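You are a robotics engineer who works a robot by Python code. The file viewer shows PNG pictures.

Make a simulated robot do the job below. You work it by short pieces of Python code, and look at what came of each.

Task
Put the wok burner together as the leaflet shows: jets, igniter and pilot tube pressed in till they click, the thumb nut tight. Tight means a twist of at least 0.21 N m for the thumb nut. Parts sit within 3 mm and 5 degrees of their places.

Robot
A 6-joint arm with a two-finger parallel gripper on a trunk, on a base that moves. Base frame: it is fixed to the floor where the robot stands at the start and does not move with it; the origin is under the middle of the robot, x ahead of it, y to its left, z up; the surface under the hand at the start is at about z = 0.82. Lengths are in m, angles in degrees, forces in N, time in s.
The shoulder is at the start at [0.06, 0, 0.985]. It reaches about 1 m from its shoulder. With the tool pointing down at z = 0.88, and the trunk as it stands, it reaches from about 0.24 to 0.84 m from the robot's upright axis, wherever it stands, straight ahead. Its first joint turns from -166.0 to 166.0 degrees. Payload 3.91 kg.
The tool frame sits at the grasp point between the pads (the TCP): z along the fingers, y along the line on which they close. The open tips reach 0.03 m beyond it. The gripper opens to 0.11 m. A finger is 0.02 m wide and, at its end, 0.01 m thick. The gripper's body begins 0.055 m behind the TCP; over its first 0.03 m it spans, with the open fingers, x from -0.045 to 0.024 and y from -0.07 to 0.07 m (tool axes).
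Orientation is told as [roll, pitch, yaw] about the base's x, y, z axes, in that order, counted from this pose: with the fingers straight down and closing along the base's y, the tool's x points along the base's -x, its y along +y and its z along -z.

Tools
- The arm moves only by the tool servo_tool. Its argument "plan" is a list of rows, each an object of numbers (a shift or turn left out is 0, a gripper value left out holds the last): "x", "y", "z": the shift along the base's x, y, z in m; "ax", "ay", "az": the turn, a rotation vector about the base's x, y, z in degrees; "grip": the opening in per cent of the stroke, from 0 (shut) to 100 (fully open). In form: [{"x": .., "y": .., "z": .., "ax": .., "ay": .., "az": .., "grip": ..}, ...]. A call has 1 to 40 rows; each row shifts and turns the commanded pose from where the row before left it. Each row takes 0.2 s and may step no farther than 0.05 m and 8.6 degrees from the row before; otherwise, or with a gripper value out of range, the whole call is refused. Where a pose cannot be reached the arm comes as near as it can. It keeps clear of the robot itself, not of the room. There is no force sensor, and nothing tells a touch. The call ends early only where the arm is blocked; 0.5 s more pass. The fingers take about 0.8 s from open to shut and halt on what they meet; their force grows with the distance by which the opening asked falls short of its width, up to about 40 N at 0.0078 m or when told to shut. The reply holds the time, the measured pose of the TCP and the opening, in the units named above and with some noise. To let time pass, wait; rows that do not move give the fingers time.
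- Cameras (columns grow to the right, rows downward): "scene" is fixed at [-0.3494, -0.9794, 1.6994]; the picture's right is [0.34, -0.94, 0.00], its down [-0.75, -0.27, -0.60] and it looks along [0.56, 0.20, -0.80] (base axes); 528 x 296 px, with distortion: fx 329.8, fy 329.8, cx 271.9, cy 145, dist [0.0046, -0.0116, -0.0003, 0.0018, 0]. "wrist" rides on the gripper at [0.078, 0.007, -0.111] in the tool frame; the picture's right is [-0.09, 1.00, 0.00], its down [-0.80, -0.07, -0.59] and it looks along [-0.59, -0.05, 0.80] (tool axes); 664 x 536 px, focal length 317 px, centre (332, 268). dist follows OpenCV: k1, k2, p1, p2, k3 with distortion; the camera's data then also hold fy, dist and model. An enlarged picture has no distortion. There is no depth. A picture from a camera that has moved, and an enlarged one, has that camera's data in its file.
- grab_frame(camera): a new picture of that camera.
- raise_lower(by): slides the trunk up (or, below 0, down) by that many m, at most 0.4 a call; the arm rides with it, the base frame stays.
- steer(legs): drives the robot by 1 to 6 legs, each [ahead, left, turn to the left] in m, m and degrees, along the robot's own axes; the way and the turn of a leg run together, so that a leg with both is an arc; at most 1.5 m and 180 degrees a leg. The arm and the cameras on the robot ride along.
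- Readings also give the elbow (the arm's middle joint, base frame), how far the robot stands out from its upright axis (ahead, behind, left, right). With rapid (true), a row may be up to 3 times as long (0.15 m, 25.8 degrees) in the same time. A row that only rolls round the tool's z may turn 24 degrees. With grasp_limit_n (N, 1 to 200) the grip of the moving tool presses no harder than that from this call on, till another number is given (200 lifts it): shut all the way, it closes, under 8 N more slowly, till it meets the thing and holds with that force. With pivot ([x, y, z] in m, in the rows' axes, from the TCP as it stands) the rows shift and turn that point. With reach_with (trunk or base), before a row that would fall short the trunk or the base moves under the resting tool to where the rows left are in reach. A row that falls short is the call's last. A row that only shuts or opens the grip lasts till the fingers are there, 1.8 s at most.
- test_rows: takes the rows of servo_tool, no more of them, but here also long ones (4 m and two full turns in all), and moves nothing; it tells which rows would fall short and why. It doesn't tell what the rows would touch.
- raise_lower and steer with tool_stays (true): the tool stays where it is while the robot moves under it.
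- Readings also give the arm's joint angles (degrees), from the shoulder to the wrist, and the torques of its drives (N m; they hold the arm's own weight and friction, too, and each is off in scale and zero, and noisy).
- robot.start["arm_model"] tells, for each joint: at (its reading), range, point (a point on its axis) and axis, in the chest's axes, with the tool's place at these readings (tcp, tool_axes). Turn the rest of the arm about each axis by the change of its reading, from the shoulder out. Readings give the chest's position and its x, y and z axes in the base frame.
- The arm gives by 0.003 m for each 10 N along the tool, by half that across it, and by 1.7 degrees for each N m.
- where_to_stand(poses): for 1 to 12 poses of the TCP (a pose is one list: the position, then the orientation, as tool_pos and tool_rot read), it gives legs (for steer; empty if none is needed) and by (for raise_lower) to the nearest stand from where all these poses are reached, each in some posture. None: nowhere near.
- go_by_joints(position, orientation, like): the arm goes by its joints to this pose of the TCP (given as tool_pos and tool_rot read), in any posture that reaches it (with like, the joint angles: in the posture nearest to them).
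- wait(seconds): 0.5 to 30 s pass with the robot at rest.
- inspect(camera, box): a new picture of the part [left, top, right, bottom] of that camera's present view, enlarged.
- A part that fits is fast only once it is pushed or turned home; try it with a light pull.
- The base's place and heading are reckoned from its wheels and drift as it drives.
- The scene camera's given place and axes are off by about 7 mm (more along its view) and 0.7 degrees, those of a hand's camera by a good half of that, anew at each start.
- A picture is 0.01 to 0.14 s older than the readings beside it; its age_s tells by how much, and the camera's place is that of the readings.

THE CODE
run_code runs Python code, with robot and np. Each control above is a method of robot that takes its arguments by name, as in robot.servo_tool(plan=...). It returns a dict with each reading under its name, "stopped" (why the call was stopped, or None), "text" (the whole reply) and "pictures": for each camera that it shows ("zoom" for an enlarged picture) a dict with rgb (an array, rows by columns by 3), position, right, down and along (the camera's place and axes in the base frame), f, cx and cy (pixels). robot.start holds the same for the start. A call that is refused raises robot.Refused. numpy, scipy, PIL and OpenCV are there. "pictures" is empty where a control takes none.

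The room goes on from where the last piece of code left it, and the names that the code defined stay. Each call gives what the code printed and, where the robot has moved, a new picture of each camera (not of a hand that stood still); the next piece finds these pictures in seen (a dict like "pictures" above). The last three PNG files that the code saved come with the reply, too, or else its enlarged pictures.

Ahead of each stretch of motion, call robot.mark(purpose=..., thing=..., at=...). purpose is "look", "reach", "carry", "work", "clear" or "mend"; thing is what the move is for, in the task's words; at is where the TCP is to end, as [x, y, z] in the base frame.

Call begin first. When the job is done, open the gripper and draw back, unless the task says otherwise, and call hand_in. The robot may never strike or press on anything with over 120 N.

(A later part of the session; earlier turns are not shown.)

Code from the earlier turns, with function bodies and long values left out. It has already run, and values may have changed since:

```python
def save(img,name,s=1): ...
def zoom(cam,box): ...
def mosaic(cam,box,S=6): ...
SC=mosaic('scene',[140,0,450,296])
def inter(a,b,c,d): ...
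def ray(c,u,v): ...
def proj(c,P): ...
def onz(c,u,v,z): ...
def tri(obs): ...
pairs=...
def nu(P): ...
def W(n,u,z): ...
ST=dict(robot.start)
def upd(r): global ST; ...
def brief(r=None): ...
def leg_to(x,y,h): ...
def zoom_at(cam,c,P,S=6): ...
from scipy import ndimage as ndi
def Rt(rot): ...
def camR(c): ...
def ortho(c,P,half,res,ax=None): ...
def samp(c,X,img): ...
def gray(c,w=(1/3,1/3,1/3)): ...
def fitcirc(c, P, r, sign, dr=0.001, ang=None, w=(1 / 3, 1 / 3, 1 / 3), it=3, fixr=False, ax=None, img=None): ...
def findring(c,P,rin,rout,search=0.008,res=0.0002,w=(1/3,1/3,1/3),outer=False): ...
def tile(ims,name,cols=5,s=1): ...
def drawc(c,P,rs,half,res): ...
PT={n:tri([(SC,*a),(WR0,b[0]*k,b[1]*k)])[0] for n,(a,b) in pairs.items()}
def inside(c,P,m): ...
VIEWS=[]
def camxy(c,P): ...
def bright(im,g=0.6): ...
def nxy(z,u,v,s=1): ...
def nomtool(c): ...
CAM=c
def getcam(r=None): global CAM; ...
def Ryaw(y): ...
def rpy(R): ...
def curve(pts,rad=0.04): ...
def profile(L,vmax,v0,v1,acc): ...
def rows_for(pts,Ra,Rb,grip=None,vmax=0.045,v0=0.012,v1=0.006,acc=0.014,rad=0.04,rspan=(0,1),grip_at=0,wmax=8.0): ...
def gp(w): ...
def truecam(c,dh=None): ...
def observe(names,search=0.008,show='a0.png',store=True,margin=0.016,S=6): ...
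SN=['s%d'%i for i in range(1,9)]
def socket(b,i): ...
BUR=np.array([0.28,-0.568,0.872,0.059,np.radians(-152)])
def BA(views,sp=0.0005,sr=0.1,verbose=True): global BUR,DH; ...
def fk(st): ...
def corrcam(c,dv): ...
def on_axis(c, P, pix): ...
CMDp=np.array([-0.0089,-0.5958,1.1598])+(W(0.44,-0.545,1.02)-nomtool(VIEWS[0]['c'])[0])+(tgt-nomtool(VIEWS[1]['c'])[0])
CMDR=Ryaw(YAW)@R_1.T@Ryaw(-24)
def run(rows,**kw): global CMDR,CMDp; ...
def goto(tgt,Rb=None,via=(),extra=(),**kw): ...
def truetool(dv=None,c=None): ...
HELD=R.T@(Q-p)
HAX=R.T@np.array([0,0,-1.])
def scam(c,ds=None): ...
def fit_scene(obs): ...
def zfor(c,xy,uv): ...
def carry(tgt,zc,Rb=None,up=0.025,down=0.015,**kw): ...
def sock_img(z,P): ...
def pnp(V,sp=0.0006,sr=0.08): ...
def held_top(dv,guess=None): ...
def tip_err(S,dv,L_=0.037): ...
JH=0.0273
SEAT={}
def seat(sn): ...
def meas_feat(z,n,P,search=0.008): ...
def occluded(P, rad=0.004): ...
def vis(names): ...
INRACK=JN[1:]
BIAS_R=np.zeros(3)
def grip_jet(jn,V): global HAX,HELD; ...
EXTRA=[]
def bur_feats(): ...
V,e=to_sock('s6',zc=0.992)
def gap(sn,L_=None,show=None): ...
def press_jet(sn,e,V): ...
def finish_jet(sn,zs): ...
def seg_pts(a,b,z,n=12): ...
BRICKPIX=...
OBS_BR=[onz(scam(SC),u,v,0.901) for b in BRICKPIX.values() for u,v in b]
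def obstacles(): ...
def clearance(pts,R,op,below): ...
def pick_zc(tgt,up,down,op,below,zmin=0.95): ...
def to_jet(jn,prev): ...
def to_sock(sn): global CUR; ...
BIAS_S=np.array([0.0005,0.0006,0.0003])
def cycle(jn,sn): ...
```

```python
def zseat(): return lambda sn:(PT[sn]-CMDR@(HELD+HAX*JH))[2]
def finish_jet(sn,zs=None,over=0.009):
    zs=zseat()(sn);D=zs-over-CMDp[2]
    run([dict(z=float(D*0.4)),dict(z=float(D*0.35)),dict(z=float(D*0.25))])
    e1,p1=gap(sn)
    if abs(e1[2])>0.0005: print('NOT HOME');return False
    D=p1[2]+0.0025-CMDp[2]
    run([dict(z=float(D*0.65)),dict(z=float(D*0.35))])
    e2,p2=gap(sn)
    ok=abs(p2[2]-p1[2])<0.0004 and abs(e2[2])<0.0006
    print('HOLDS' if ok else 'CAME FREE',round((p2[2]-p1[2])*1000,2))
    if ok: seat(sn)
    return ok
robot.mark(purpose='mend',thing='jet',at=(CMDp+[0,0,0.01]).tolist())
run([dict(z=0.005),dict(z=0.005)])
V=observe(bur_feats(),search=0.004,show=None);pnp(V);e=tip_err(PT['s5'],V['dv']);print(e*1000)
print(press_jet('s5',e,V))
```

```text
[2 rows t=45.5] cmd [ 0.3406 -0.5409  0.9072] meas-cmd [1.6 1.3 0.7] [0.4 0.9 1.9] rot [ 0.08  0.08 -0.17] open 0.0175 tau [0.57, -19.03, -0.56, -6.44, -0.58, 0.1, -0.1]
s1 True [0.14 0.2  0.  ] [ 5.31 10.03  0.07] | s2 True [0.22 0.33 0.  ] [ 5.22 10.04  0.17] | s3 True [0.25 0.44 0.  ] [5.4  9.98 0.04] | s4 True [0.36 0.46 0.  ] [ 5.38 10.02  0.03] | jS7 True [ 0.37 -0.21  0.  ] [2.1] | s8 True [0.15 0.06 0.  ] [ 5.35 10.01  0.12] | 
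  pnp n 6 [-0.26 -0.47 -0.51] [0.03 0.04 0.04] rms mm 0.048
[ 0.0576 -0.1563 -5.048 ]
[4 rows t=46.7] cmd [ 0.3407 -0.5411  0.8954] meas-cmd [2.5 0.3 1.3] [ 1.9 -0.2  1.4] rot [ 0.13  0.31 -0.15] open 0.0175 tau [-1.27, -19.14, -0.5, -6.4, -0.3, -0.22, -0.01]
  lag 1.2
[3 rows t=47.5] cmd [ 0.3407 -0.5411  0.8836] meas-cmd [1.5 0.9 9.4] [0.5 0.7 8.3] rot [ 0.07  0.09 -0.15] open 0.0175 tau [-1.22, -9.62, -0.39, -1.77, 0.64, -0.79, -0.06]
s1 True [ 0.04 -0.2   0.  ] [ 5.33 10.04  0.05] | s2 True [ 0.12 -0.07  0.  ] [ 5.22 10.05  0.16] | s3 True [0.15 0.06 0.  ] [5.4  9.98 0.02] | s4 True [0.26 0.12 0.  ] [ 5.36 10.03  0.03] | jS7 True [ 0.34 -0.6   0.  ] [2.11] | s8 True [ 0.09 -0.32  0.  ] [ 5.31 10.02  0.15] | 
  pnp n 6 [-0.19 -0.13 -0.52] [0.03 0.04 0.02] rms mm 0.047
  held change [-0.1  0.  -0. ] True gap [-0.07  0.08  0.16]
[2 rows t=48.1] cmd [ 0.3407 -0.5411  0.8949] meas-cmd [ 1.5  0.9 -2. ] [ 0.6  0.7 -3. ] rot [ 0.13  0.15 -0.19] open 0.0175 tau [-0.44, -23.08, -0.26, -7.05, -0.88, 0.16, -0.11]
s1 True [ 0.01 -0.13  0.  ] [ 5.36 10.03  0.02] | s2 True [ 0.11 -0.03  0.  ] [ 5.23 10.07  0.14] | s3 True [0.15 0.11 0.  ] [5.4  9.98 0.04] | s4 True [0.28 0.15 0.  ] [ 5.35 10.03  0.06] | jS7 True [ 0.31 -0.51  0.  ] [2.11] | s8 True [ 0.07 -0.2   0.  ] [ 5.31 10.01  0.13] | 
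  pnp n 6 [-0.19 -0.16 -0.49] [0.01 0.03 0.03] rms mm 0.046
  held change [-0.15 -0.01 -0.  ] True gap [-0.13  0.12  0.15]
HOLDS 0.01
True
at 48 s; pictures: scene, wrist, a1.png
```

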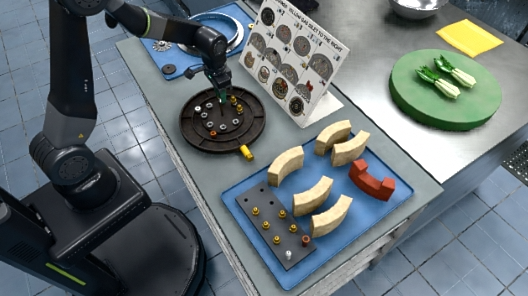

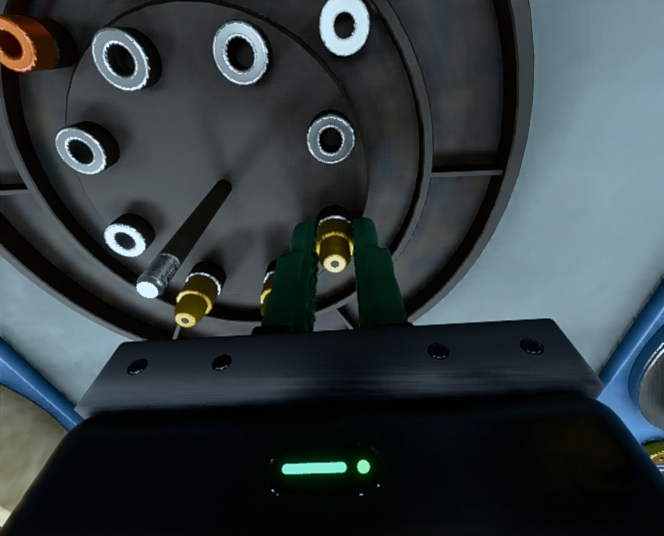

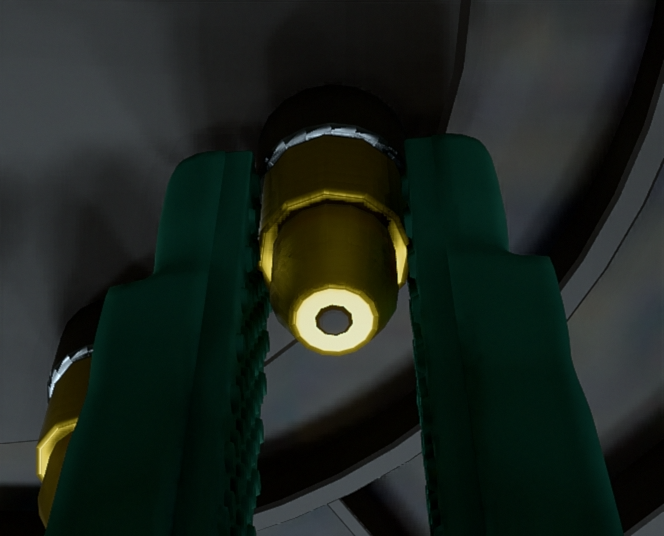

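```python
def register(names,dv):
    ims=[]
    for n in vis(names):
        z=corrcam(zoom_at('wrist',truecam(CAM),PT[n],5),dv);Q,rs,ok=meas_feat(z,n,PT[n],0.002);print('reg',n,ok,((Q-PT[n])*1000).round(2),np.round(np.array(rs)*1000,2))
        ims.append(drawc(z,Q,rs,0.012,0.00012))
        if ok and n not in EXTRA: PT[n]=Q;EXTRA.append(n)
    if ims: tile(ims,'a2.png')
V=to_jet('j6','jet');register(['h1','h2','h4'],V['dv'])
```

```text
[2 rows t=48.8] cmd [ 0.3407 -0.5411  0.8929] meas-cmd [ 0.9  1.  -0.1] [1.8 0.8 0.1] rot [ 0.1   0.13 -0.13] open 0.0314 tau [-0.14, -20.23, -0.16, -6.36, -0.44, 0.14, -0.09]
zc 1.006
[18 rows t=53.4] cmd [ 0.0133 -0.8749  0.8692] meas-cmd [2.1 2.7 1.2] [1.4 1.5 1.7] rot [ 0.22  0.15 -0.16] open 0.0314 tau [0.7, -25.0, -0.54, -6.46, -0.66, -0.12, -0.1]
j3 True [0.78 0.71 0.  ] [2.1] | j5 True [0.78 0.75 0.  ] [2.1] | j6 True [0.73 0.82 0.  ] [2.09] | j7 True [0.81 0.82 0.  ] [2.1] | j8 True [0.76 0.91 0.  ] [2.08] | 
  pnp n 5 [-0.8  -0.73  0.16] [-0.02 -0.    0.  ] rms mm 0.016
jet in tool [-0.1798 -2.3093  7.1775] true-cmd [1.2706 1.9237 1.405 ]
reg h1 True [0.14 0.05 0.  ] [5.55]
reg h2 True [0.11 0.04 0.  ] [5.53]
reg h4 True [0.16 0.01 0.  ] [5.6]
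at 53 s; pictures: scene, wrist, a2.png
```

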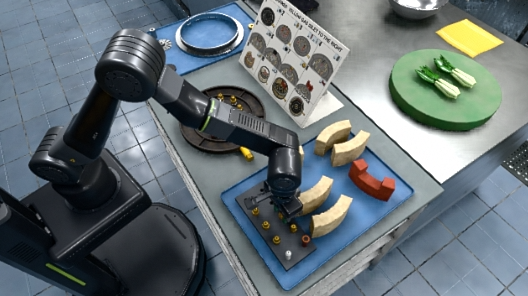

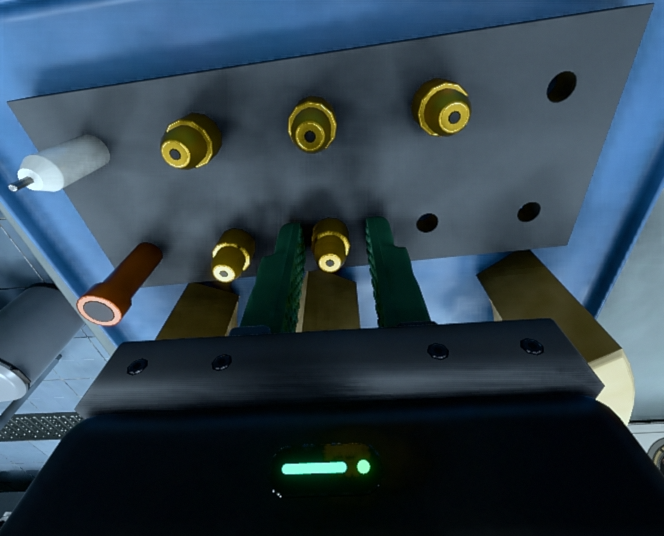

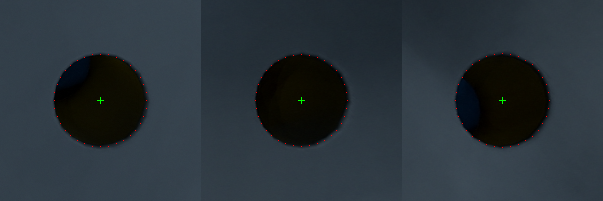

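```python
ZIG=corrcam(zoom_at('wrist',truecam(CAM),PT['ign']-[0,0,0.022],4.5),V['dv']);ZPI=corrcam(zoom_at('wrist',truecam(CAM),PT['pilot']-[0,0,0.02],4.5),V['dv'])
grip_jet('j6',V);V,e=to_sock('s8');print(press_jet('s8',e,V))
save(bright(ZIG['rgb'],0.8),'a0.png',2);save(bright(ZPI['rgb'],0.8),'a2.png',2)
```

```text
[2 rows t=54.3] cmd [ 0.012  -0.8768  0.8672] meas-cmd [1.4 1.3 2.2] [3.2 0.5 2.2] rot [ 0.19  0.26 -0.2 ] open 0.0175 tau [-0.08, -23.99, -0.49, -6.65, -0.51, 0.13, -0.11]
j3 True [-0.02 -0.06  0.  ] [2.12] | j5 True [-0.3  -0.41  0.  ] [2.13] | j7 True [-0.59 -0.76  0.  ] [2.12] | j8 True [-0.19 -0.99  0.  ] [2.11] | h1 True [0.05 0.12 0.  ] [5.58] | h2 True [ 0.29 -0.1   0.  ] [5.57] | h4 True [ 0.13 -0.33  0.  ] [5.63] | 
  pnp n 7 [ 0.44  0.24 -0.92] [ 0.01 -0.03  0.02] rms mm 0.018
held [0.6774 0.0433 5.1221] True shift at grip [0.0458 0.0726 0.    ]
zc 0.99
[15 rows t=57.8] cmd [ 0.2704 -0.6262  0.9076] meas-cmd [3.2 1.7 1.1] [2.8 1.8 3.2] rot [ 0.18  0.2  -0.18] open 0.0175 tau [-0.22, -19.14, -1.08, -6.42, -0.75, 0.01, -0.03]
s1 True [0.58 0.   0.  ] [5.17 9.96 0.3 ] | s2 True [ 0.73 -0.07  0.  ] [5.39 9.92 0.04] | s3 True [ 0.68 -0.16  0.  ] [5.39 9.9  0.04] | s4 True [ 0.52 -0.26  0.  ] [5.16 9.98 0.21] | jS5 True [ 0.48 -0.09  0.  ] [2.1] | jS6 True [ 0.48 -0.01  0.  ] [2.09] | 
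  pnp n 6 [-0.68  0.02  0.23] [0.04 0.01 0.03] rms mm 0.044
held change [-0.0412 -0.0067 -0.0002] True tip err [-1.8489 -1.2686 -6.5452] true-cmd [2.507  1.7025 1.342 ]
[4 rows t=58.8] cmd [ 0.2686 -0.6274  0.8944] meas-cmd [1.9 1.9 0.8] [2.8 1.2 1.3] rot [ 0.21  0.24 -0.24] open 0.0175 tau [0.39, -20.0, -0.73, -5.8, -0.55, 0.06, -0.2]
  lag -0.3
[3 rows t=59.6] cmd [ 0.2686 -0.6274  0.8837] meas-cmd [3.7 0.7 8.8] [2.8 2.3 9.4] rot [ 0.08  0.03 -0.23] open 0.0175 tau [0.55, -10.03, -0.42, -0.67, 0.14, -0.05, -0.12]
s1 True [ 1.19 -0.91  0.  ] [4.96 9.98 0.13] | s2 True [ 1.33 -0.98  0.  ] [5.41 9.92 0.03] | s4 True [ 1.27 -1.16  0.  ] [ 5.23 10.    0.13] | jS5 True [ 1.34 -1.07  0.  ] [2.11] | jS6 True [ 1.34 -1.1   0.  ] [2.11] | 
  pnp n 5 [-1.21  1.    0.  ] [0.03 0.03 0.07] rms mm 0.05
  held change [-0.09 -0.01 -0.  ] True gap [-0.15  0.11  0.22]
[2 rows t=60.2] cmd [ 0.2686 -0.6274  0.895 ] meas-cmd [ 3.8  0.6 -2.6] [ 2.8  2.2 -1.9] rot [ 0.16  0.11 -0.26] open 0.0175 tau [0.43, -23.69, -0.61, -7.18, -1.25, 0.4, 0.02]
s1 True [ 1.13 -0.89  0.  ] [5.08 9.97 0.31] | s2 True [ 1.32 -0.99  0.  ] [5.42 9.92 0.03] | s4 True [ 1.23 -1.2   0.  ] [ 5.23 10.    0.11] | jS5 True [ 1.26 -1.1   0.  ] [2.11] | jS6 True [ 1.25 -1.1   0.  ] [2.1] | 
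  pnp n 5 [-1.19  1.01  0.06] [0.04 0.03 0.07] rms mm 0.058
  held change [-0.11 -0.01 -0.  ] True gap [-0.19  0.14  0.21]
HOLDS 0.01
True
at 60 s; pictures: scene, wrist, a1.png, a0.png, a2.png
```

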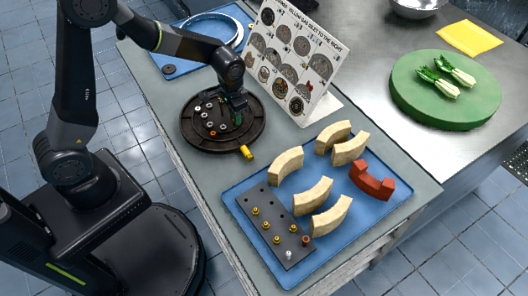

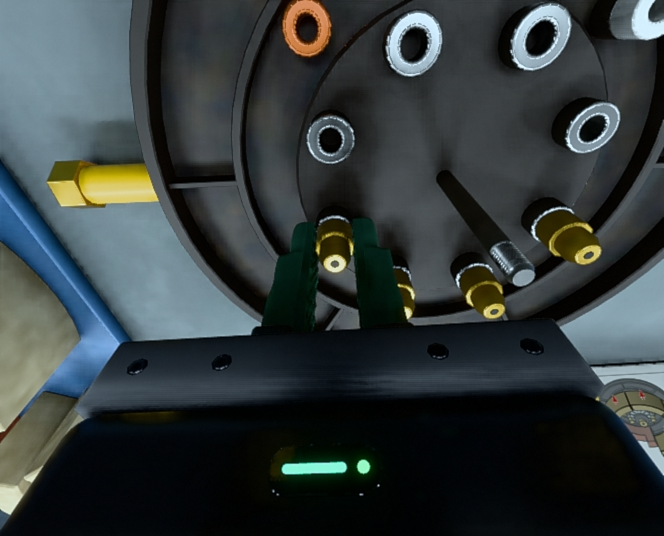

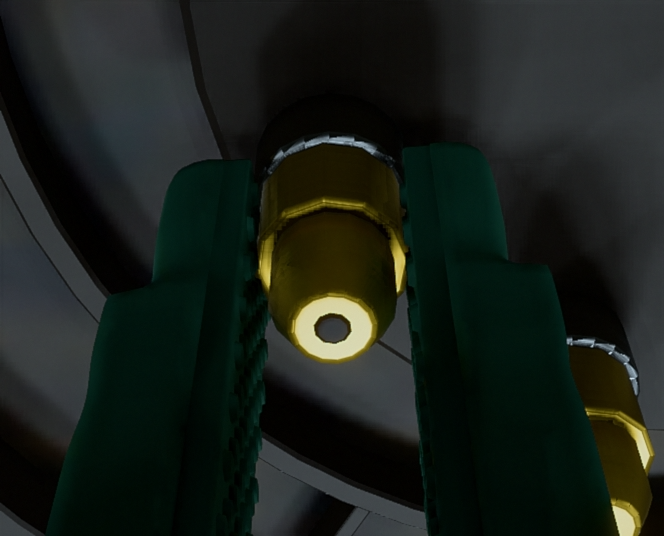

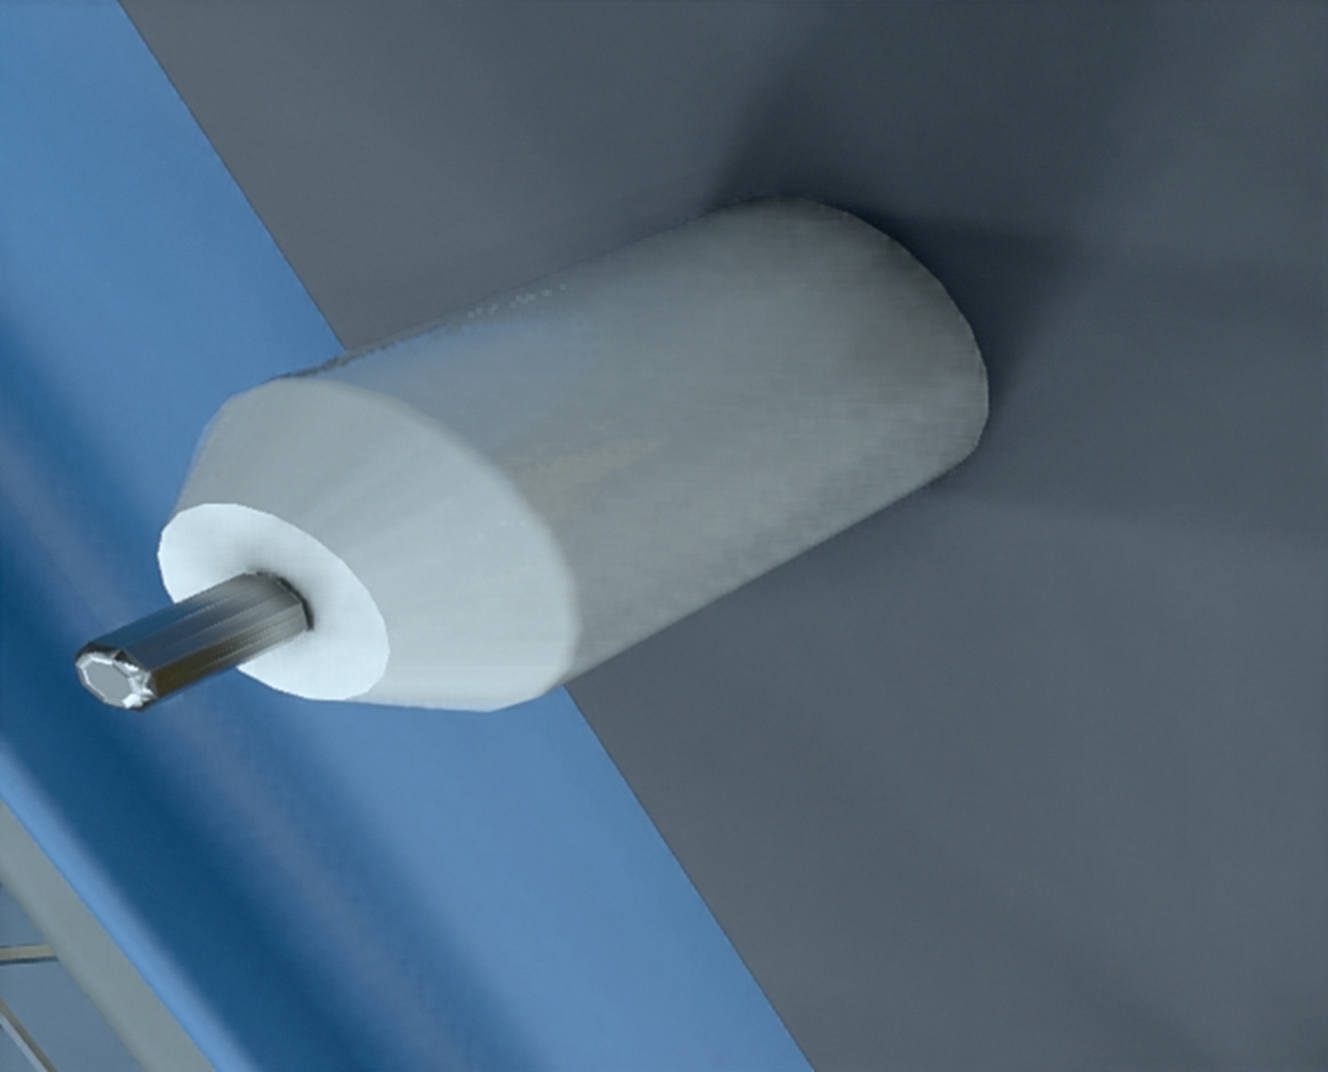

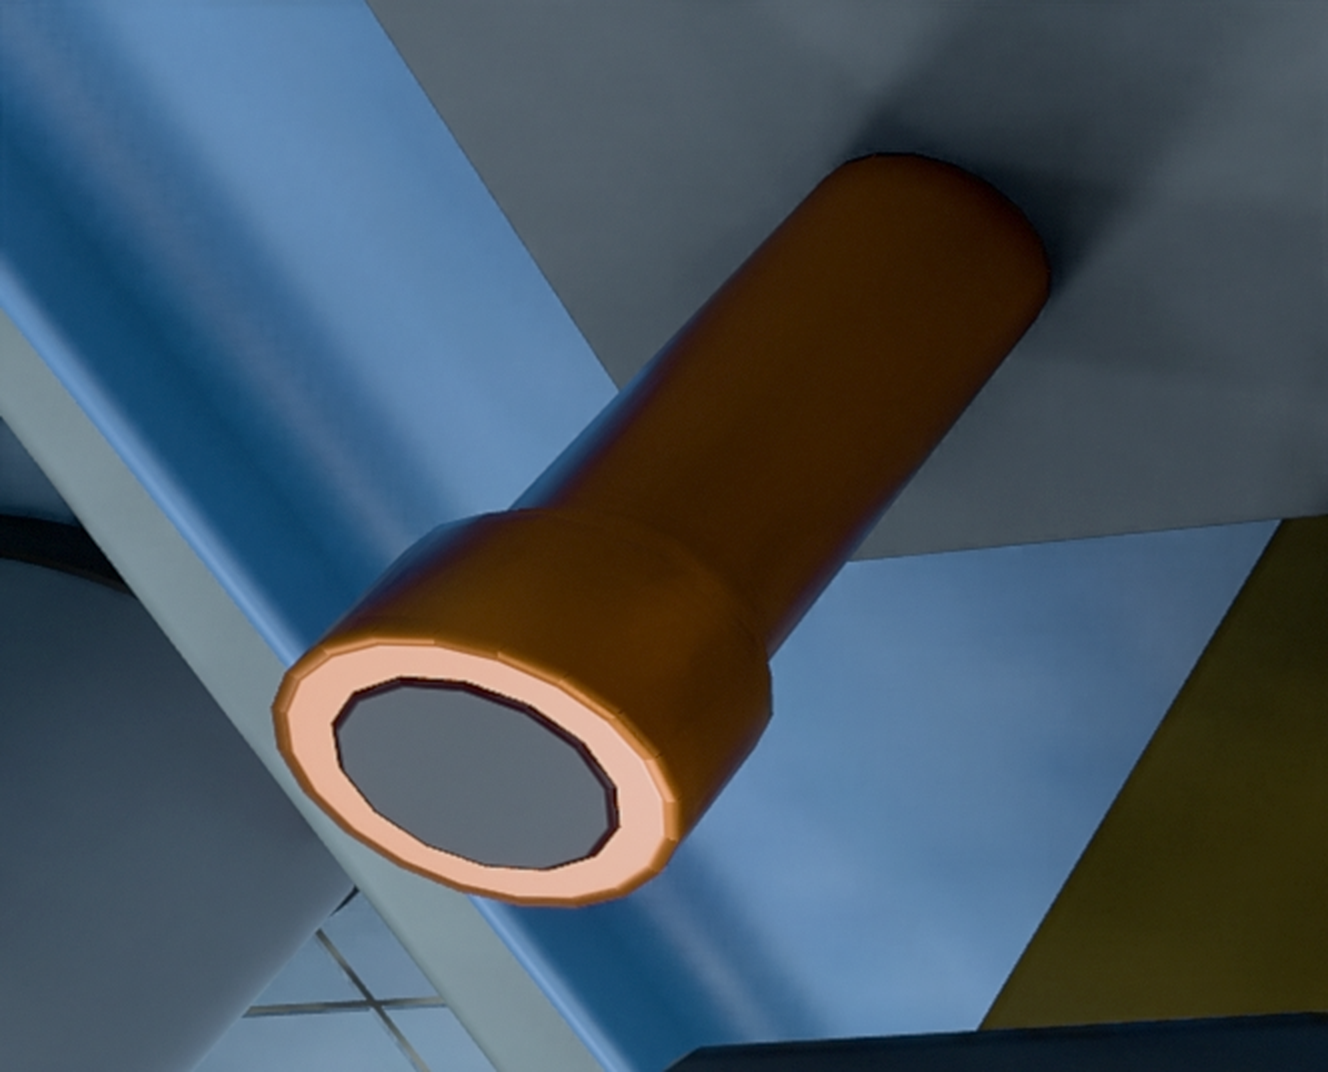

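```python
PT['pilot_s']=BUR[:3]+np.array([*( (np.array(pairs['pilot_s'][0])*0) ),0])
PT['pilot_s']=onz(scam(SC),437.5,797.5,0.862);PT['ign_s']=onz(scam(SC),346.5,649.5,0.862)
XS={'pilot_s':[],'ign_s':[]}
def keep_sockets(dv):
    for n in vis(['pilot_s','ign_s']): XS[n].append(corrcam(zoom_at('wrist',truecam(CAM),PT[n],4.5),dv))
keep_sockets(VIEWS[-1]['dv'])
BIAS_S=np.array([0.0012,0.001,0.0003]);BIAS_R=np.array([0.0006,0.0012,0.0003])
def cycle(jn,sn,reg=()):
    V=to_jet(jn,'jet');register(reg,V['dv']);grip_jet(jn,V);V,e=to_sock(sn);keep_sockets(V['dv']);return press_jet(sn,e,V)
ok=cycle('j8','s4',['h6']);print(ok)
if ok: print(cycle('j3','s1'))
```

```text
[2 rows t=61.3] cmd [ 0.2686 -0.6274  0.893 ] meas-cmd [ 2.4  2.8 -0.7] [1.7 2.9 1.1] rot [ 0.31  0.1  -0.31] open 0.0317 tau [-0.36, -19.43, -0.44, -6.03, -0.57, -0.08, -0.02]
zc 0.974
[15 rows t=64.6] cmd [-0.0161 -0.9172  0.8689] meas-cmd [ 2.9  1.8 -1.9] [ 3.6  2.3 -0.4] rot [ 0.32  0.17 -0.1 ] open 0.0317 tau [0.03, -27.11, -0.45, -6.71, -0.67, -0.08, -0.11]
j3 True [-0.35 -1.34  0.  ] [2.09] | j5 True [ 0.02 -0.91  0.  ] [2.08] | j7 True [ 0.38 -0.48  0.  ] [2.08] | j8 True [-0.06 -0.05  0.  ] [2.07] | h4 True [-0.62 -0.87  0.  ] [5.54] | 
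  pnp n 5 [-0.56  0.68  1.27] [ 0.02 -0.02 -0.05] rms mm 0.02
jet in tool [ 0.5782 -2.0229  4.8734] true-cmd [ 2.2953  2.4344 -0.5996]
reg h6 True [ 0.13 -0.01  0.  ] [5.6]
[2 rows t=65.5] cmd [-0.0178 -0.9184  0.8689] meas-cmd [ 3.   1.2 -1.7] [2.6 2.1 0.1] rot [-0.16 -0.06 -0.19] open 0.0173 tau [0.08, -26.42, -0.58, -7.6, -0.76, 0.0, -0.13]
j3 True [ 0.47 -1.46  0.  ] [2.09] | j5 True [ 0.69 -1.13  0.  ] [2.09] | j7 True [ 0.89 -0.8   0.  ] [2.09] | h4 True [ 0.32 -1.19  0.  ] [5.55] | h6 True [ 0.53 -0.94  0.  ] [5.56] | 
  pnp n 5 [-0.99  1.    0.79] [0.03 0.01 0.02] rms mm 0.016
held [-0.1646  0.0125  4.5755] True shift at grip [-0.1173 -0.3622  0.    ]
zc 0.998
[19 rows t=70.3] cmd [ 0.3047 -0.5115  0.9071] meas-cmd [ 2.4  1.1 -0.7] [1.5 0.8 1.5] rot [-0.18  0.04 -0.28] open 0.0173 tau [0.76, -17.78, -0.51, -5.96, -0.53, 0.11, -0.1]
s1 True [0.53 0.74 0.  ] [5.31 9.91 0.06] | s2 True [0.68 0.49 0.  ] [5.32 9.92 0.03] | s3 True [0.56 0.23 0.  ] [5.29 9.91 0.04] | jS5 True [-0.02  0.26  0.  ] [2.06] | jS8 True [0.27 0.83 0.  ] [2.09] | 
  pnp n 5 [-0.58  0.14  0.73] [0.   0.05 0.09] rms mm 0.038
held change [-0.0631 -0.0034  0.0001] True tip err [-0.5225 -0.124  -5.1936] true-cmd [ 1.7867  1.2576 -0.0066]
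[4 rows t=71.4] cmd [ 0.3041 -0.5116  0.8952] meas-cmd [ 2.4  0.3 -2. ] [ 1.1 -0.9 -1. ] rot [-0.08  0.05 -0.12] open 0.0173 tau [0.45, -18.32, -0.47, -6.56, -0.73, -0.22, -0.12]
  lag -1.5
[3 rows t=72.2] cmd [ 0.3041 -0.5116  0.8832] meas-cmd [1.8 0.5 8.1] [2.3 0.8 9.8] rot [-0.12 -0.22 -0.18] open 0.0173 tau [1.05, -7.81, -0.4, 0.29, 0.17, -0.43, -0.15]
s1 True [0.1  0.38 0.  ] [5.3  9.89 0.01] | s2 True [0.18 0.01 0.  ] [5.31 9.89 0.05] | s3 True [ 0.  -0.3  0. ] [5.29 9.91 0.04] | 
  pnp n 3 [-0.1   0.74  1.04] [-0.01  0.01  0.03] rms mm 0.019
  held change [-0.17 -0.04  0.  ] True gap [-0.22  0.12 -0.11]
[2 rows t=72.8] cmd [ 0.3041 -0.5116  0.8948] meas-cmd [ 1.8  0.4 -3.6] [ 2.4  0.8 -1.8] rot [-0.06 -0.13 -0.23] open 0.0173 tau [-0.37, -19.88, -0.86, -5.74, -0.83, 0.3, -0.09]
s1 True [-0.02  0.13  0.  ] [5.3  9.9  0.03] | s2 True [ 0.06 -0.17  0.  ] [5.31 9.92 0.05] | s3 True [-0.07 -0.38  0.  ] [5.3  9.92 0.04] | 
  pnp n 3 [0.   0.72 0.77] [-0.01  0.    0.03] rms mm 0.019
  held change [-0.29 -0.02  0.  ] True gap [-0.36  0.22  0.2 ]
HOLDS -0.31
True
[2 rows t=73.6] cmd [ 0.3041 -0.5116  0.8928] meas-cmd [ 2.4 -0.2  0.4] [ 2.8  1.9 -0.2] rot [-0.15 -0.1  -0.2 ] open 0.0315 tau [0.23, -17.69, -0.7, -5.8, -0.53, 0.12, -0.1]
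zc 0.998
[17 rows t=78.0] cmd [-0.0037 -0.8034  0.8689] meas-cmd [ 2.4  1.2 -0.7] [ 1.8  1.8 -0.1] rot [-0.09 -0.21 -0.14] open 0.0315 tau [-0.28, -21.58, -0.49, -5.17, -0.62, -0.01, -0.04]
j3 True [1.64 0.15 0.  ] [2.09] | j5 True [1.66 0.15 0.  ] [2.09] | j7 True [1.7  0.18 0.  ] [2.1] | h1 True [1.68 0.1  0.  ] [5.59] | h4 True [1.74 0.09 0.  ] [5.58] | 
  pnp n 5 [-1.68 -0.11  0.03] [ 0.01  0.03 -0.01] rms mm 0.017
jet in tool [0.1756 0.014  4.8021] true-cmd [ 0.7162  1.0899 -0.6733]
[1 rows t=78.8] cmd [-0.0037 -0.8034  0.8689] meas-cmd [ 2.2  1.  -0.5] [1.6 1.7 0.1] rot [-0.03 -0.19 -0.13] open 0.0174 tau [0.04, -21.46, -0.45, -6.14, -0.59, 0.04, -0.09]
j5 True [ 1.24 -0.04  0.  ] [2.09] | j7 True [1.3  0.02 0.  ] [2.1] | h1 True [ 1.27 -0.13  0.  ] [5.59] | 
  pnp n 3 [-1.29  0.13  0.09] [-0.01  0.01  0.  ] rms mm 0.013
held [0.3093 0.0191 5.0919] True shift at grip [0.0516 0.1449 0.    ]
zc 0.958
[13 rows t=81.9] cmd [ 0.2343 -0.5971  0.9076] meas-cmd [ 2.8  3.2 -0.1] [ 2.7  0.9 -0.4] rot [-0.08 -0.11 -0.21] open 0.0174 tau [0.18, -18.0, -0.4, -5.35, -0.65, 0.12, -0.11]
s2 True [0.52 1.31 0.  ] [5.35 9.96 0.06] | s3 True [0.57 1.24 0.  ] [ 5.17 10.    0.16] | jS4 True [0.69 1.33 0.  ] [2.11] | jS5 True [0.82 1.27 0.  ] [2.12] | jS8 True [0.63 1.12 0.  ] [2.09] | 
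  pnp n 5 [-0.44 -1.26 -0.21] [-0.    0.03 -0.  ] rms mm 0.033
held change [-0.0523  0.002   0.0001] True tip err [-1.1881 -0.9125 -4.8944] true-cmd [ 2.324   1.9725 -0.3049]
[4 rows t=83.0] cmd [ 0.2331 -0.5981  0.896 ] meas-cmd [3.1 2.4 0.7] [2.5 2.1 0.7] rot [-0.04 -0.04 -0.25] open 0.0174 tau [-0.19, -17.32, -0.51, -5.07, -0.63, -0.05, -0.04]
  lag 1.0
[3 rows t=83.8] cmd [ 0.2331 -0.5981  0.8837] meas-cmd [1.6 1.5 8.9] [2.8 1.2 9. ] rot [-0.19 -0.29 -0.16] open 0.0174 tau [0.31, -9.51, -0.56, -0.21, 0.01, -0.05, -0.09]
s2 True [-0.63 -0.44  0.  ] [5.35 9.95 0.07] | s3 True [-0.66 -0.53  0.  ] [ 5.17 10.02  0.15] | jS4 True [-0.63 -0.4   0.  ] [2.11] | 
  pnp n 3 [0.61 0.46 0.  ] [ 0.01  0.01 -0.02] rms mm 0.041
  held change [-0.09  0.04  0.  ] True gap [-0.15  0.09  0.11]
[2 rows t=84.5] cmd [ 0.2331 -0.5981  0.8951] meas-cmd [ 1.7  1.5 -2.4] [ 2.9  1.2 -2.4] rot [-0.13 -0.21 -0.2 ] open 0.0174 tau [0.62, -20.94, -0.51, -5.68, -1.01, 0.36, -0.02]
s2 True [-0.62 -0.42  0.  ] [5.35 9.95 0.06] | s3 True [-0.61 -0.49  0.  ] [ 5.17 10.01  0.15] | jS4 True [-0.51 -0.41  0.  ] [2.11] | 
  pnp n 3 [ 0.66  0.45 -0.1 ] [0.01 0.01 0.  ] rms mm 0.031
  held change [-0.13  0.02  0.  ] True gap [-0.17  0.14  0.15]
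HOLDS -0.04
True
at 85 s; pictures: scene, wrist, a2.png, a0.png, a1.png
```

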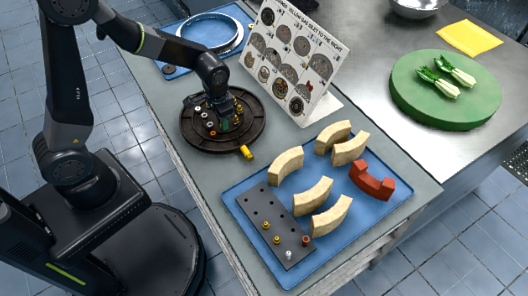

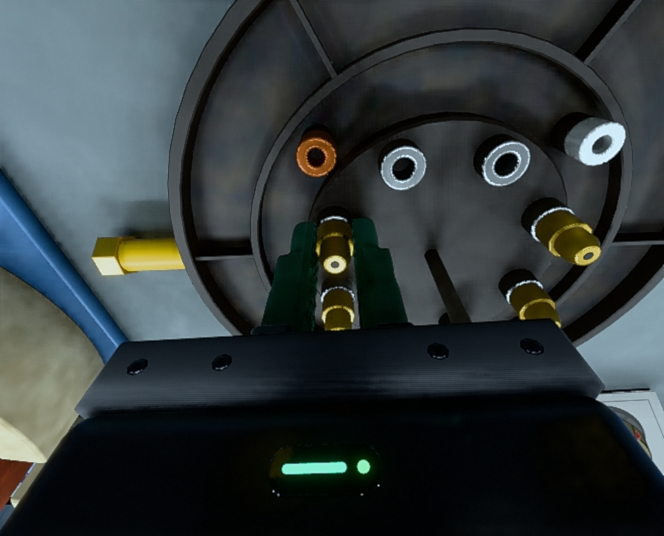

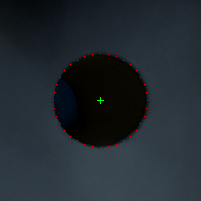

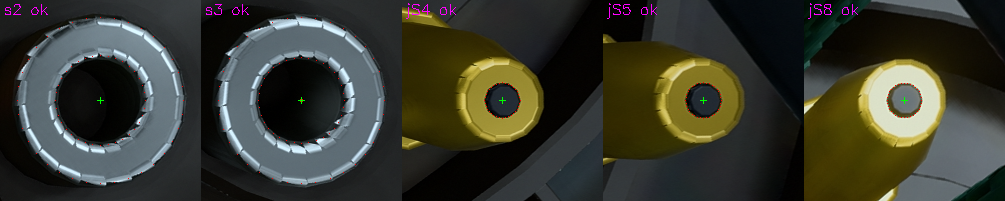

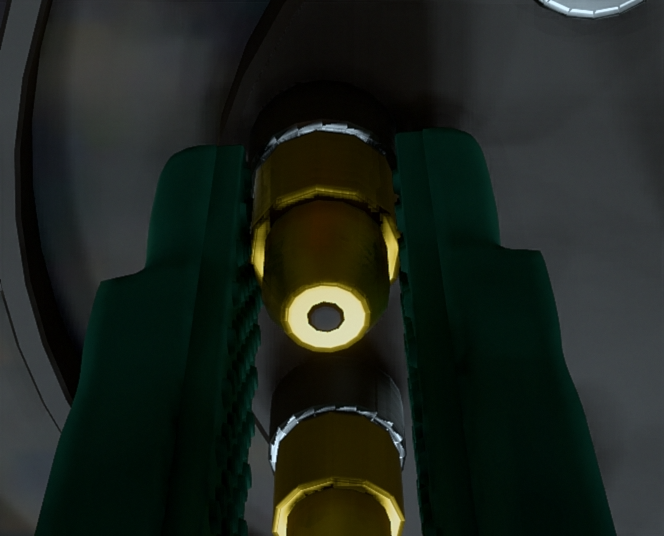

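```python
keep_sockets(VIEWS[-1]['dv'])
def ring_feat(z,P,rin,rout,search,w=(1/3,1/3,1/3),ang_out=None):
    Q,s=findring(z,P,rin,rout,outer=True,search=search,w=w)
    g=z['rgb'].astype(float)@np.array(w);a=np.radians(np.arange(0,360,5));D=np.stack([np.cos(a),np.sin(a),0*a],1)
    top=np.median(samp(z,Q+(rin+rout)/2*D,g));bg=np.median(samp(z,Q+(rout+0.0015)*D,g));hole=np.median(samp(z,Q+(rin-0.001)*D,g))
    i1=ndi.gaussian_filter(np.minimum(g,hole+0.6*(top-hole)),1.0);i2=ndi.gaussian_filter(np.minimum(g,bg+0.6*(top-bg)),1.0)
    Q1,r1,e1=fitcirc(z,Q,rin,1,0.0009,img=i1);Q2,r2,e2=fitcirc(z,Q,rout,-1,0.001,img=i2,ang=ang_out)
    return Q1,r1,e1,Q2,r2,e2
def far_ang(z,P,span=100):
    d=P-z['position'];a=np.degrees(np.arctan2(d[1],d[0]));return np.arange(a-span,a+span,3.)
ims=[]
for n,rin,rout,w in(('pilot_s',0.0044,0.009,(1,0,0)),('ign_s',0.004,0.0085,(1/3,1/3,1/3))):
    for it in range(2):
        obs=[]
        for z in XS[n]:
            Q1,r1,e1,Q2,r2,e2=ring_feat(z,PT[n],rin,rout,0.003,w,far_ang(z,PT[n],115) if n=='ign_s' else None)
            obs.append((z,*proj(z,(Q1+Q2)/2)))
            if it: print(n,(Q1-PT[n])*1000,(Q2-PT[n])*1000,np.round(np.array([r1,r2,e1,e2])*1000,2));ims.append(drawc(z,(Q1+Q2)/2,[r1,r2],0.012,0.00012))
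        P,e_=tri(obs);PT[n]=P;print(n,P,np.round(np.array(e_)*1000,2),np.linalg.norm(P[:2]-BUR[:2]),np.degrees(np.arctan2(*(P[:2]-BUR[:2])[::-1])))
tile(ims,'a0.png',cols=4,s=1.5)
```

```text
pilot_s [ 0.2006 -0.5759  0.8603] [0.1  0.12 0.03] 0.087997678998758 -174.74128203368292
pilot_s [ 0.0704 -0.0495  0.    ] [ 0.0685 -0.107   0.    ] [4.3  8.57 0.07 0.06]
pilot_s [-0.1297  0.0487  0.    ] [-0.0936  0.1343  0.    ] [3.93 8.82 0.02 0.12]
pilot_s [-0.1246 -0.0017  0.    ] [-0.1118  0.0298  0.    ] [3.94 8.88 0.02 0.08]
pilot_s [ 0.2006 -0.576   0.8603] [0.14 0.1  0.06] 0.08804452284634978 -174.73492269652024
ign_s [ 0.2801 -0.4802  0.8598] [0.02 0.01 0.  ] 0.08801465987144866 95.35042461107686
ign_s [-0.0443  0.0269  0.    ] [ 0.0169 -0.0105  0.    ] [3.82 9.   0.04 0.02]
ign_s [0.0198 0.0017 0.    ] [ 0.0074 -0.0115  0.    ] [3.94 8.98 0.02 0.04]
ign_s [0.0121 0.0076 0.    ] [-0.001  -0.0083  0.    ] [3.94 8.98 0.02 0.03]
ign_s [ 0.2801 -0.4802  0.8598] [0.02 0.01 0.  ] 0.0880136515514218 95.35214587690857
at 85 s; pictures: a0.png
```

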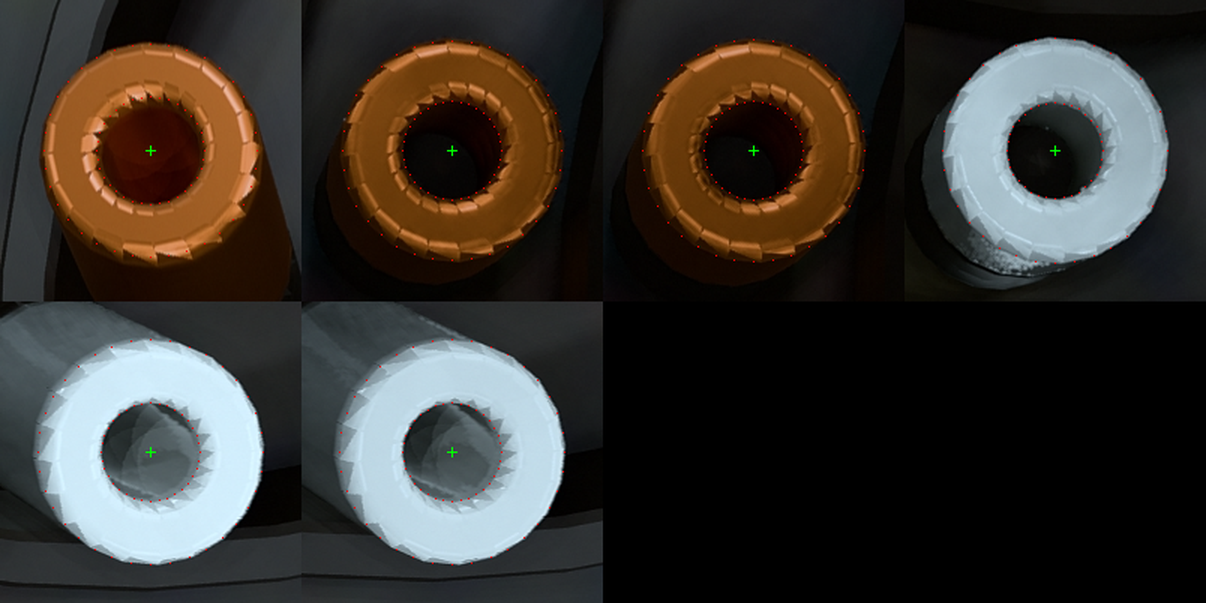

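```python
for n,da in(('pilot_s',-22.5),('ign_s',-112.5)):
    a=BUR[4]+np.radians(da);PT[n]=np.array([BUR[0]+0.088*np.cos(a),BUR[1]+0.088*np.sin(a),0.8601]);print(PT[n])
_mf2=meas_feat
def meas_feat(z,n,P,search=0.008):
    if n in('pilot_s','ign_s'):
        Q1,r1,e1,Q2,r2,e2=ring_feat(z,P,0.004,0.0089,search,(1,0,0) if n=='pilot_s' else (1/3,1/3,1/3),far_ang(z,P,115))
        return (Q1+Q2)/2,[r1,r2],(np.linalg.norm(Q1-Q2)<0.0003 and abs(r2-0.0089)<0.0004 and e2<0.00016)
    return _mf2(z,n,P,search)
def bur_feats(): return vis([('jS'+n[1] if n in SEAT else n) for n in SN if n!=CUR]+[n for n in('pilot_s','ign_s') if n!=CUR and n not in SEAT])
BIAS_S=np.array([0.0017,0.0013,0.0])
ok=cycle('j5','s3',['h3','h8']);print(ok)
if ok: print(cycle('j7','s2',['h5','h8']))
```

```text
[ 0.2007 -0.5761  0.8601]
[ 0.2801 -0.4803  0.8601]
[2 rows t=85.3] cmd [ 0.2331 -0.5981  0.8931] meas-cmd [0.8 1.6 0.3] [1.8 1.4 0.4] rot [-0.09 -0.1  -0.17] open 0.0313 tau [-0.15, -16.82, -0.56, -5.41, -0.55, 0.09, -0.01]
zc 0.95
[14 rows t=88.5] cmd [-0.0325 -0.8445  0.8689] meas-cmd [-0.9  0.2 -1.2] [-0.   0.7 -0.8] rot [ 0.19 -0.01 -0.17] open 0.0312 tau [0.17, -22.81, -0.85, -6.52, -0.58, -0.15, -0.08]
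j5 True [-1.06 -0.42  0.  ] [2.08] | j7 True [-0.99 -0.15  0.  ] [2.08] | h1 True [-0.98 -0.77  0.  ] [5.55] | h2 True [-1.09 -0.67  0.  ] [5.51] | h6 True [-1.17 -0.41  0.  ] [5.56] | 
  pnp n 5 [0.8  0.62 0.44] [-0.02  0.04  0.06] rms mm 0.028
jet in tool [-0.3522  0.6795  4.7477] true-cmd [-0.0883  0.8569 -0.7289]
reg h3 True [ 0.16 -0.03  0.  ] [5.6]
[2 rows t=89.3] cmd [-0.0318 -0.8441  0.8689] meas-cmd [ 1.3  1.2 -0.7] [ 1.3 -0.5 -0.5] rot [ 0.25  0.05 -0.08] open 0.0173 tau [-0.21, -23.37, -0.49, -6.24, -0.65, -0.01, -0.06]
j7 True [0.62 0.1  0.  ] [2.1] | h1 True [0.9  0.55 0.  ] [5.59] | h2 True [1.07 0.51 0.  ] [5.55] | h3 True [0.77 0.41 0.  ] [5.62] | 
  pnp n 4 [-0.5  -0.45 -0.43] [-0.01  0.02 -0.02] rms mm 0.019
held [ 0.6504 -0.2477  4.3676] True shift at grip [0.2115 0.0977 0.    ]
zc 0.958
[16 rows t=93.0] cmd [ 0.2591 -0.5161  0.9072] meas-cmd [ 3.  -2.8 -0.1] [ 3.4 -1.8 -1.5] rot [ 0.18  0.1  -0.16] open 0.0173 tau [-0.1, -16.59, -0.89, -5.13, -0.59, -0.05, -0.05]
jS1 True [ 0.03 -2.99  0.  ] [2.11] | s2 True [-0.07 -2.39  0.  ] [ 5.42 10.04  0.03] | pilot_s True [-0.3  -2.63  0.  ] [4.4  8.56] | ign_s True [ 0.24 -1.91  0.  ] [3.96 9.02] | 
  pnp n 4 [ 0.28  1.76 -1.09] [ 0.03 -0.01 -0.01] rms mm 0.014
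held change [-0.0669  0.0243 -0.0002] True tip err [-1.5258  2.1928 -4.2838] true-cmd [ 3.2853 -1.0452 -1.2176]
[4 rows t=94.0] cmd [ 0.2576 -0.5139  0.8962] meas-cmd [3.8 0.  4.4] [ 3.6 -0.3  4.8] rot [ 0.03 -0.2  -0.14] open 0.0173 tau [0.54, -8.91, -0.72, -0.76, 0.21, -0.04, -0.15]
  lag 5.8
BLOCKED
False
at 94 s; pictures: scene, wrist, a2.png, a1.png, a0.png
```

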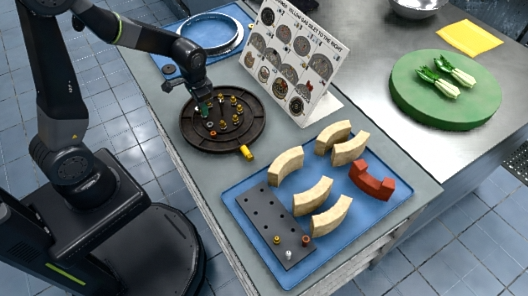

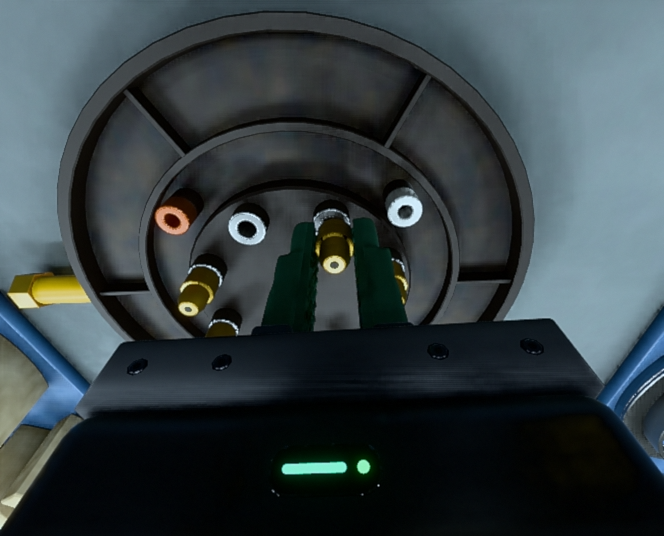

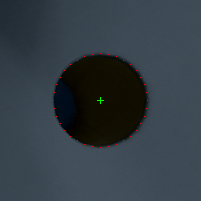

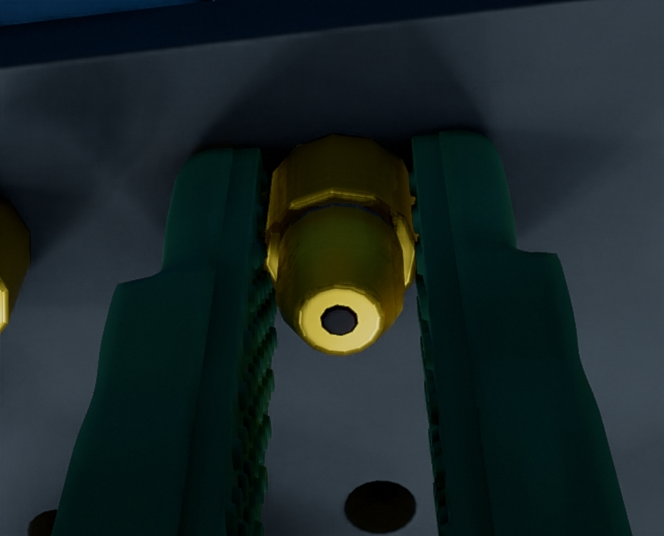

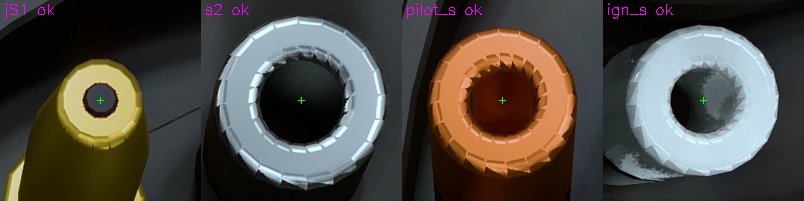

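```python
V=observe(bur_feats(),search=0.004,show=None);pnp(V,sp=0.002);h,ok,z=held_top(V['dv']);p,R=truetool(V['dv'])
print('held',h*1000,HELD*1000,'tip err',tip_err(PT['s3'],V['dv'])*1000,'true-cmd',(p-CMDp)*1000);save(bright(z['rgb'],0.8),'a1.png',2)
```

```text
jS1 True [-0.39  0.44  0.  ] [2.08] | s2 True [-0.28  0.07  0.  ] [5.35 9.91 0.01] | pilot_s False [-0.12  0.21  0.  ] [4.33 8.43] | ign_s True [-0.57 -0.41  0.  ] [3.92 8.91] | 
  pnp n 3 [0.11 0.51 0.88] [0.   0.01 0.01] rms mm 0.023
held [ 0.5743 -0.1978  4.3679] [ 0.6504 -0.2477  4.3676] tip err [-0.8442 -1.4501  0.1985] true-cmd [3.9293 0.5331 5.2871]
at 94 s; pictures: a1.png
```

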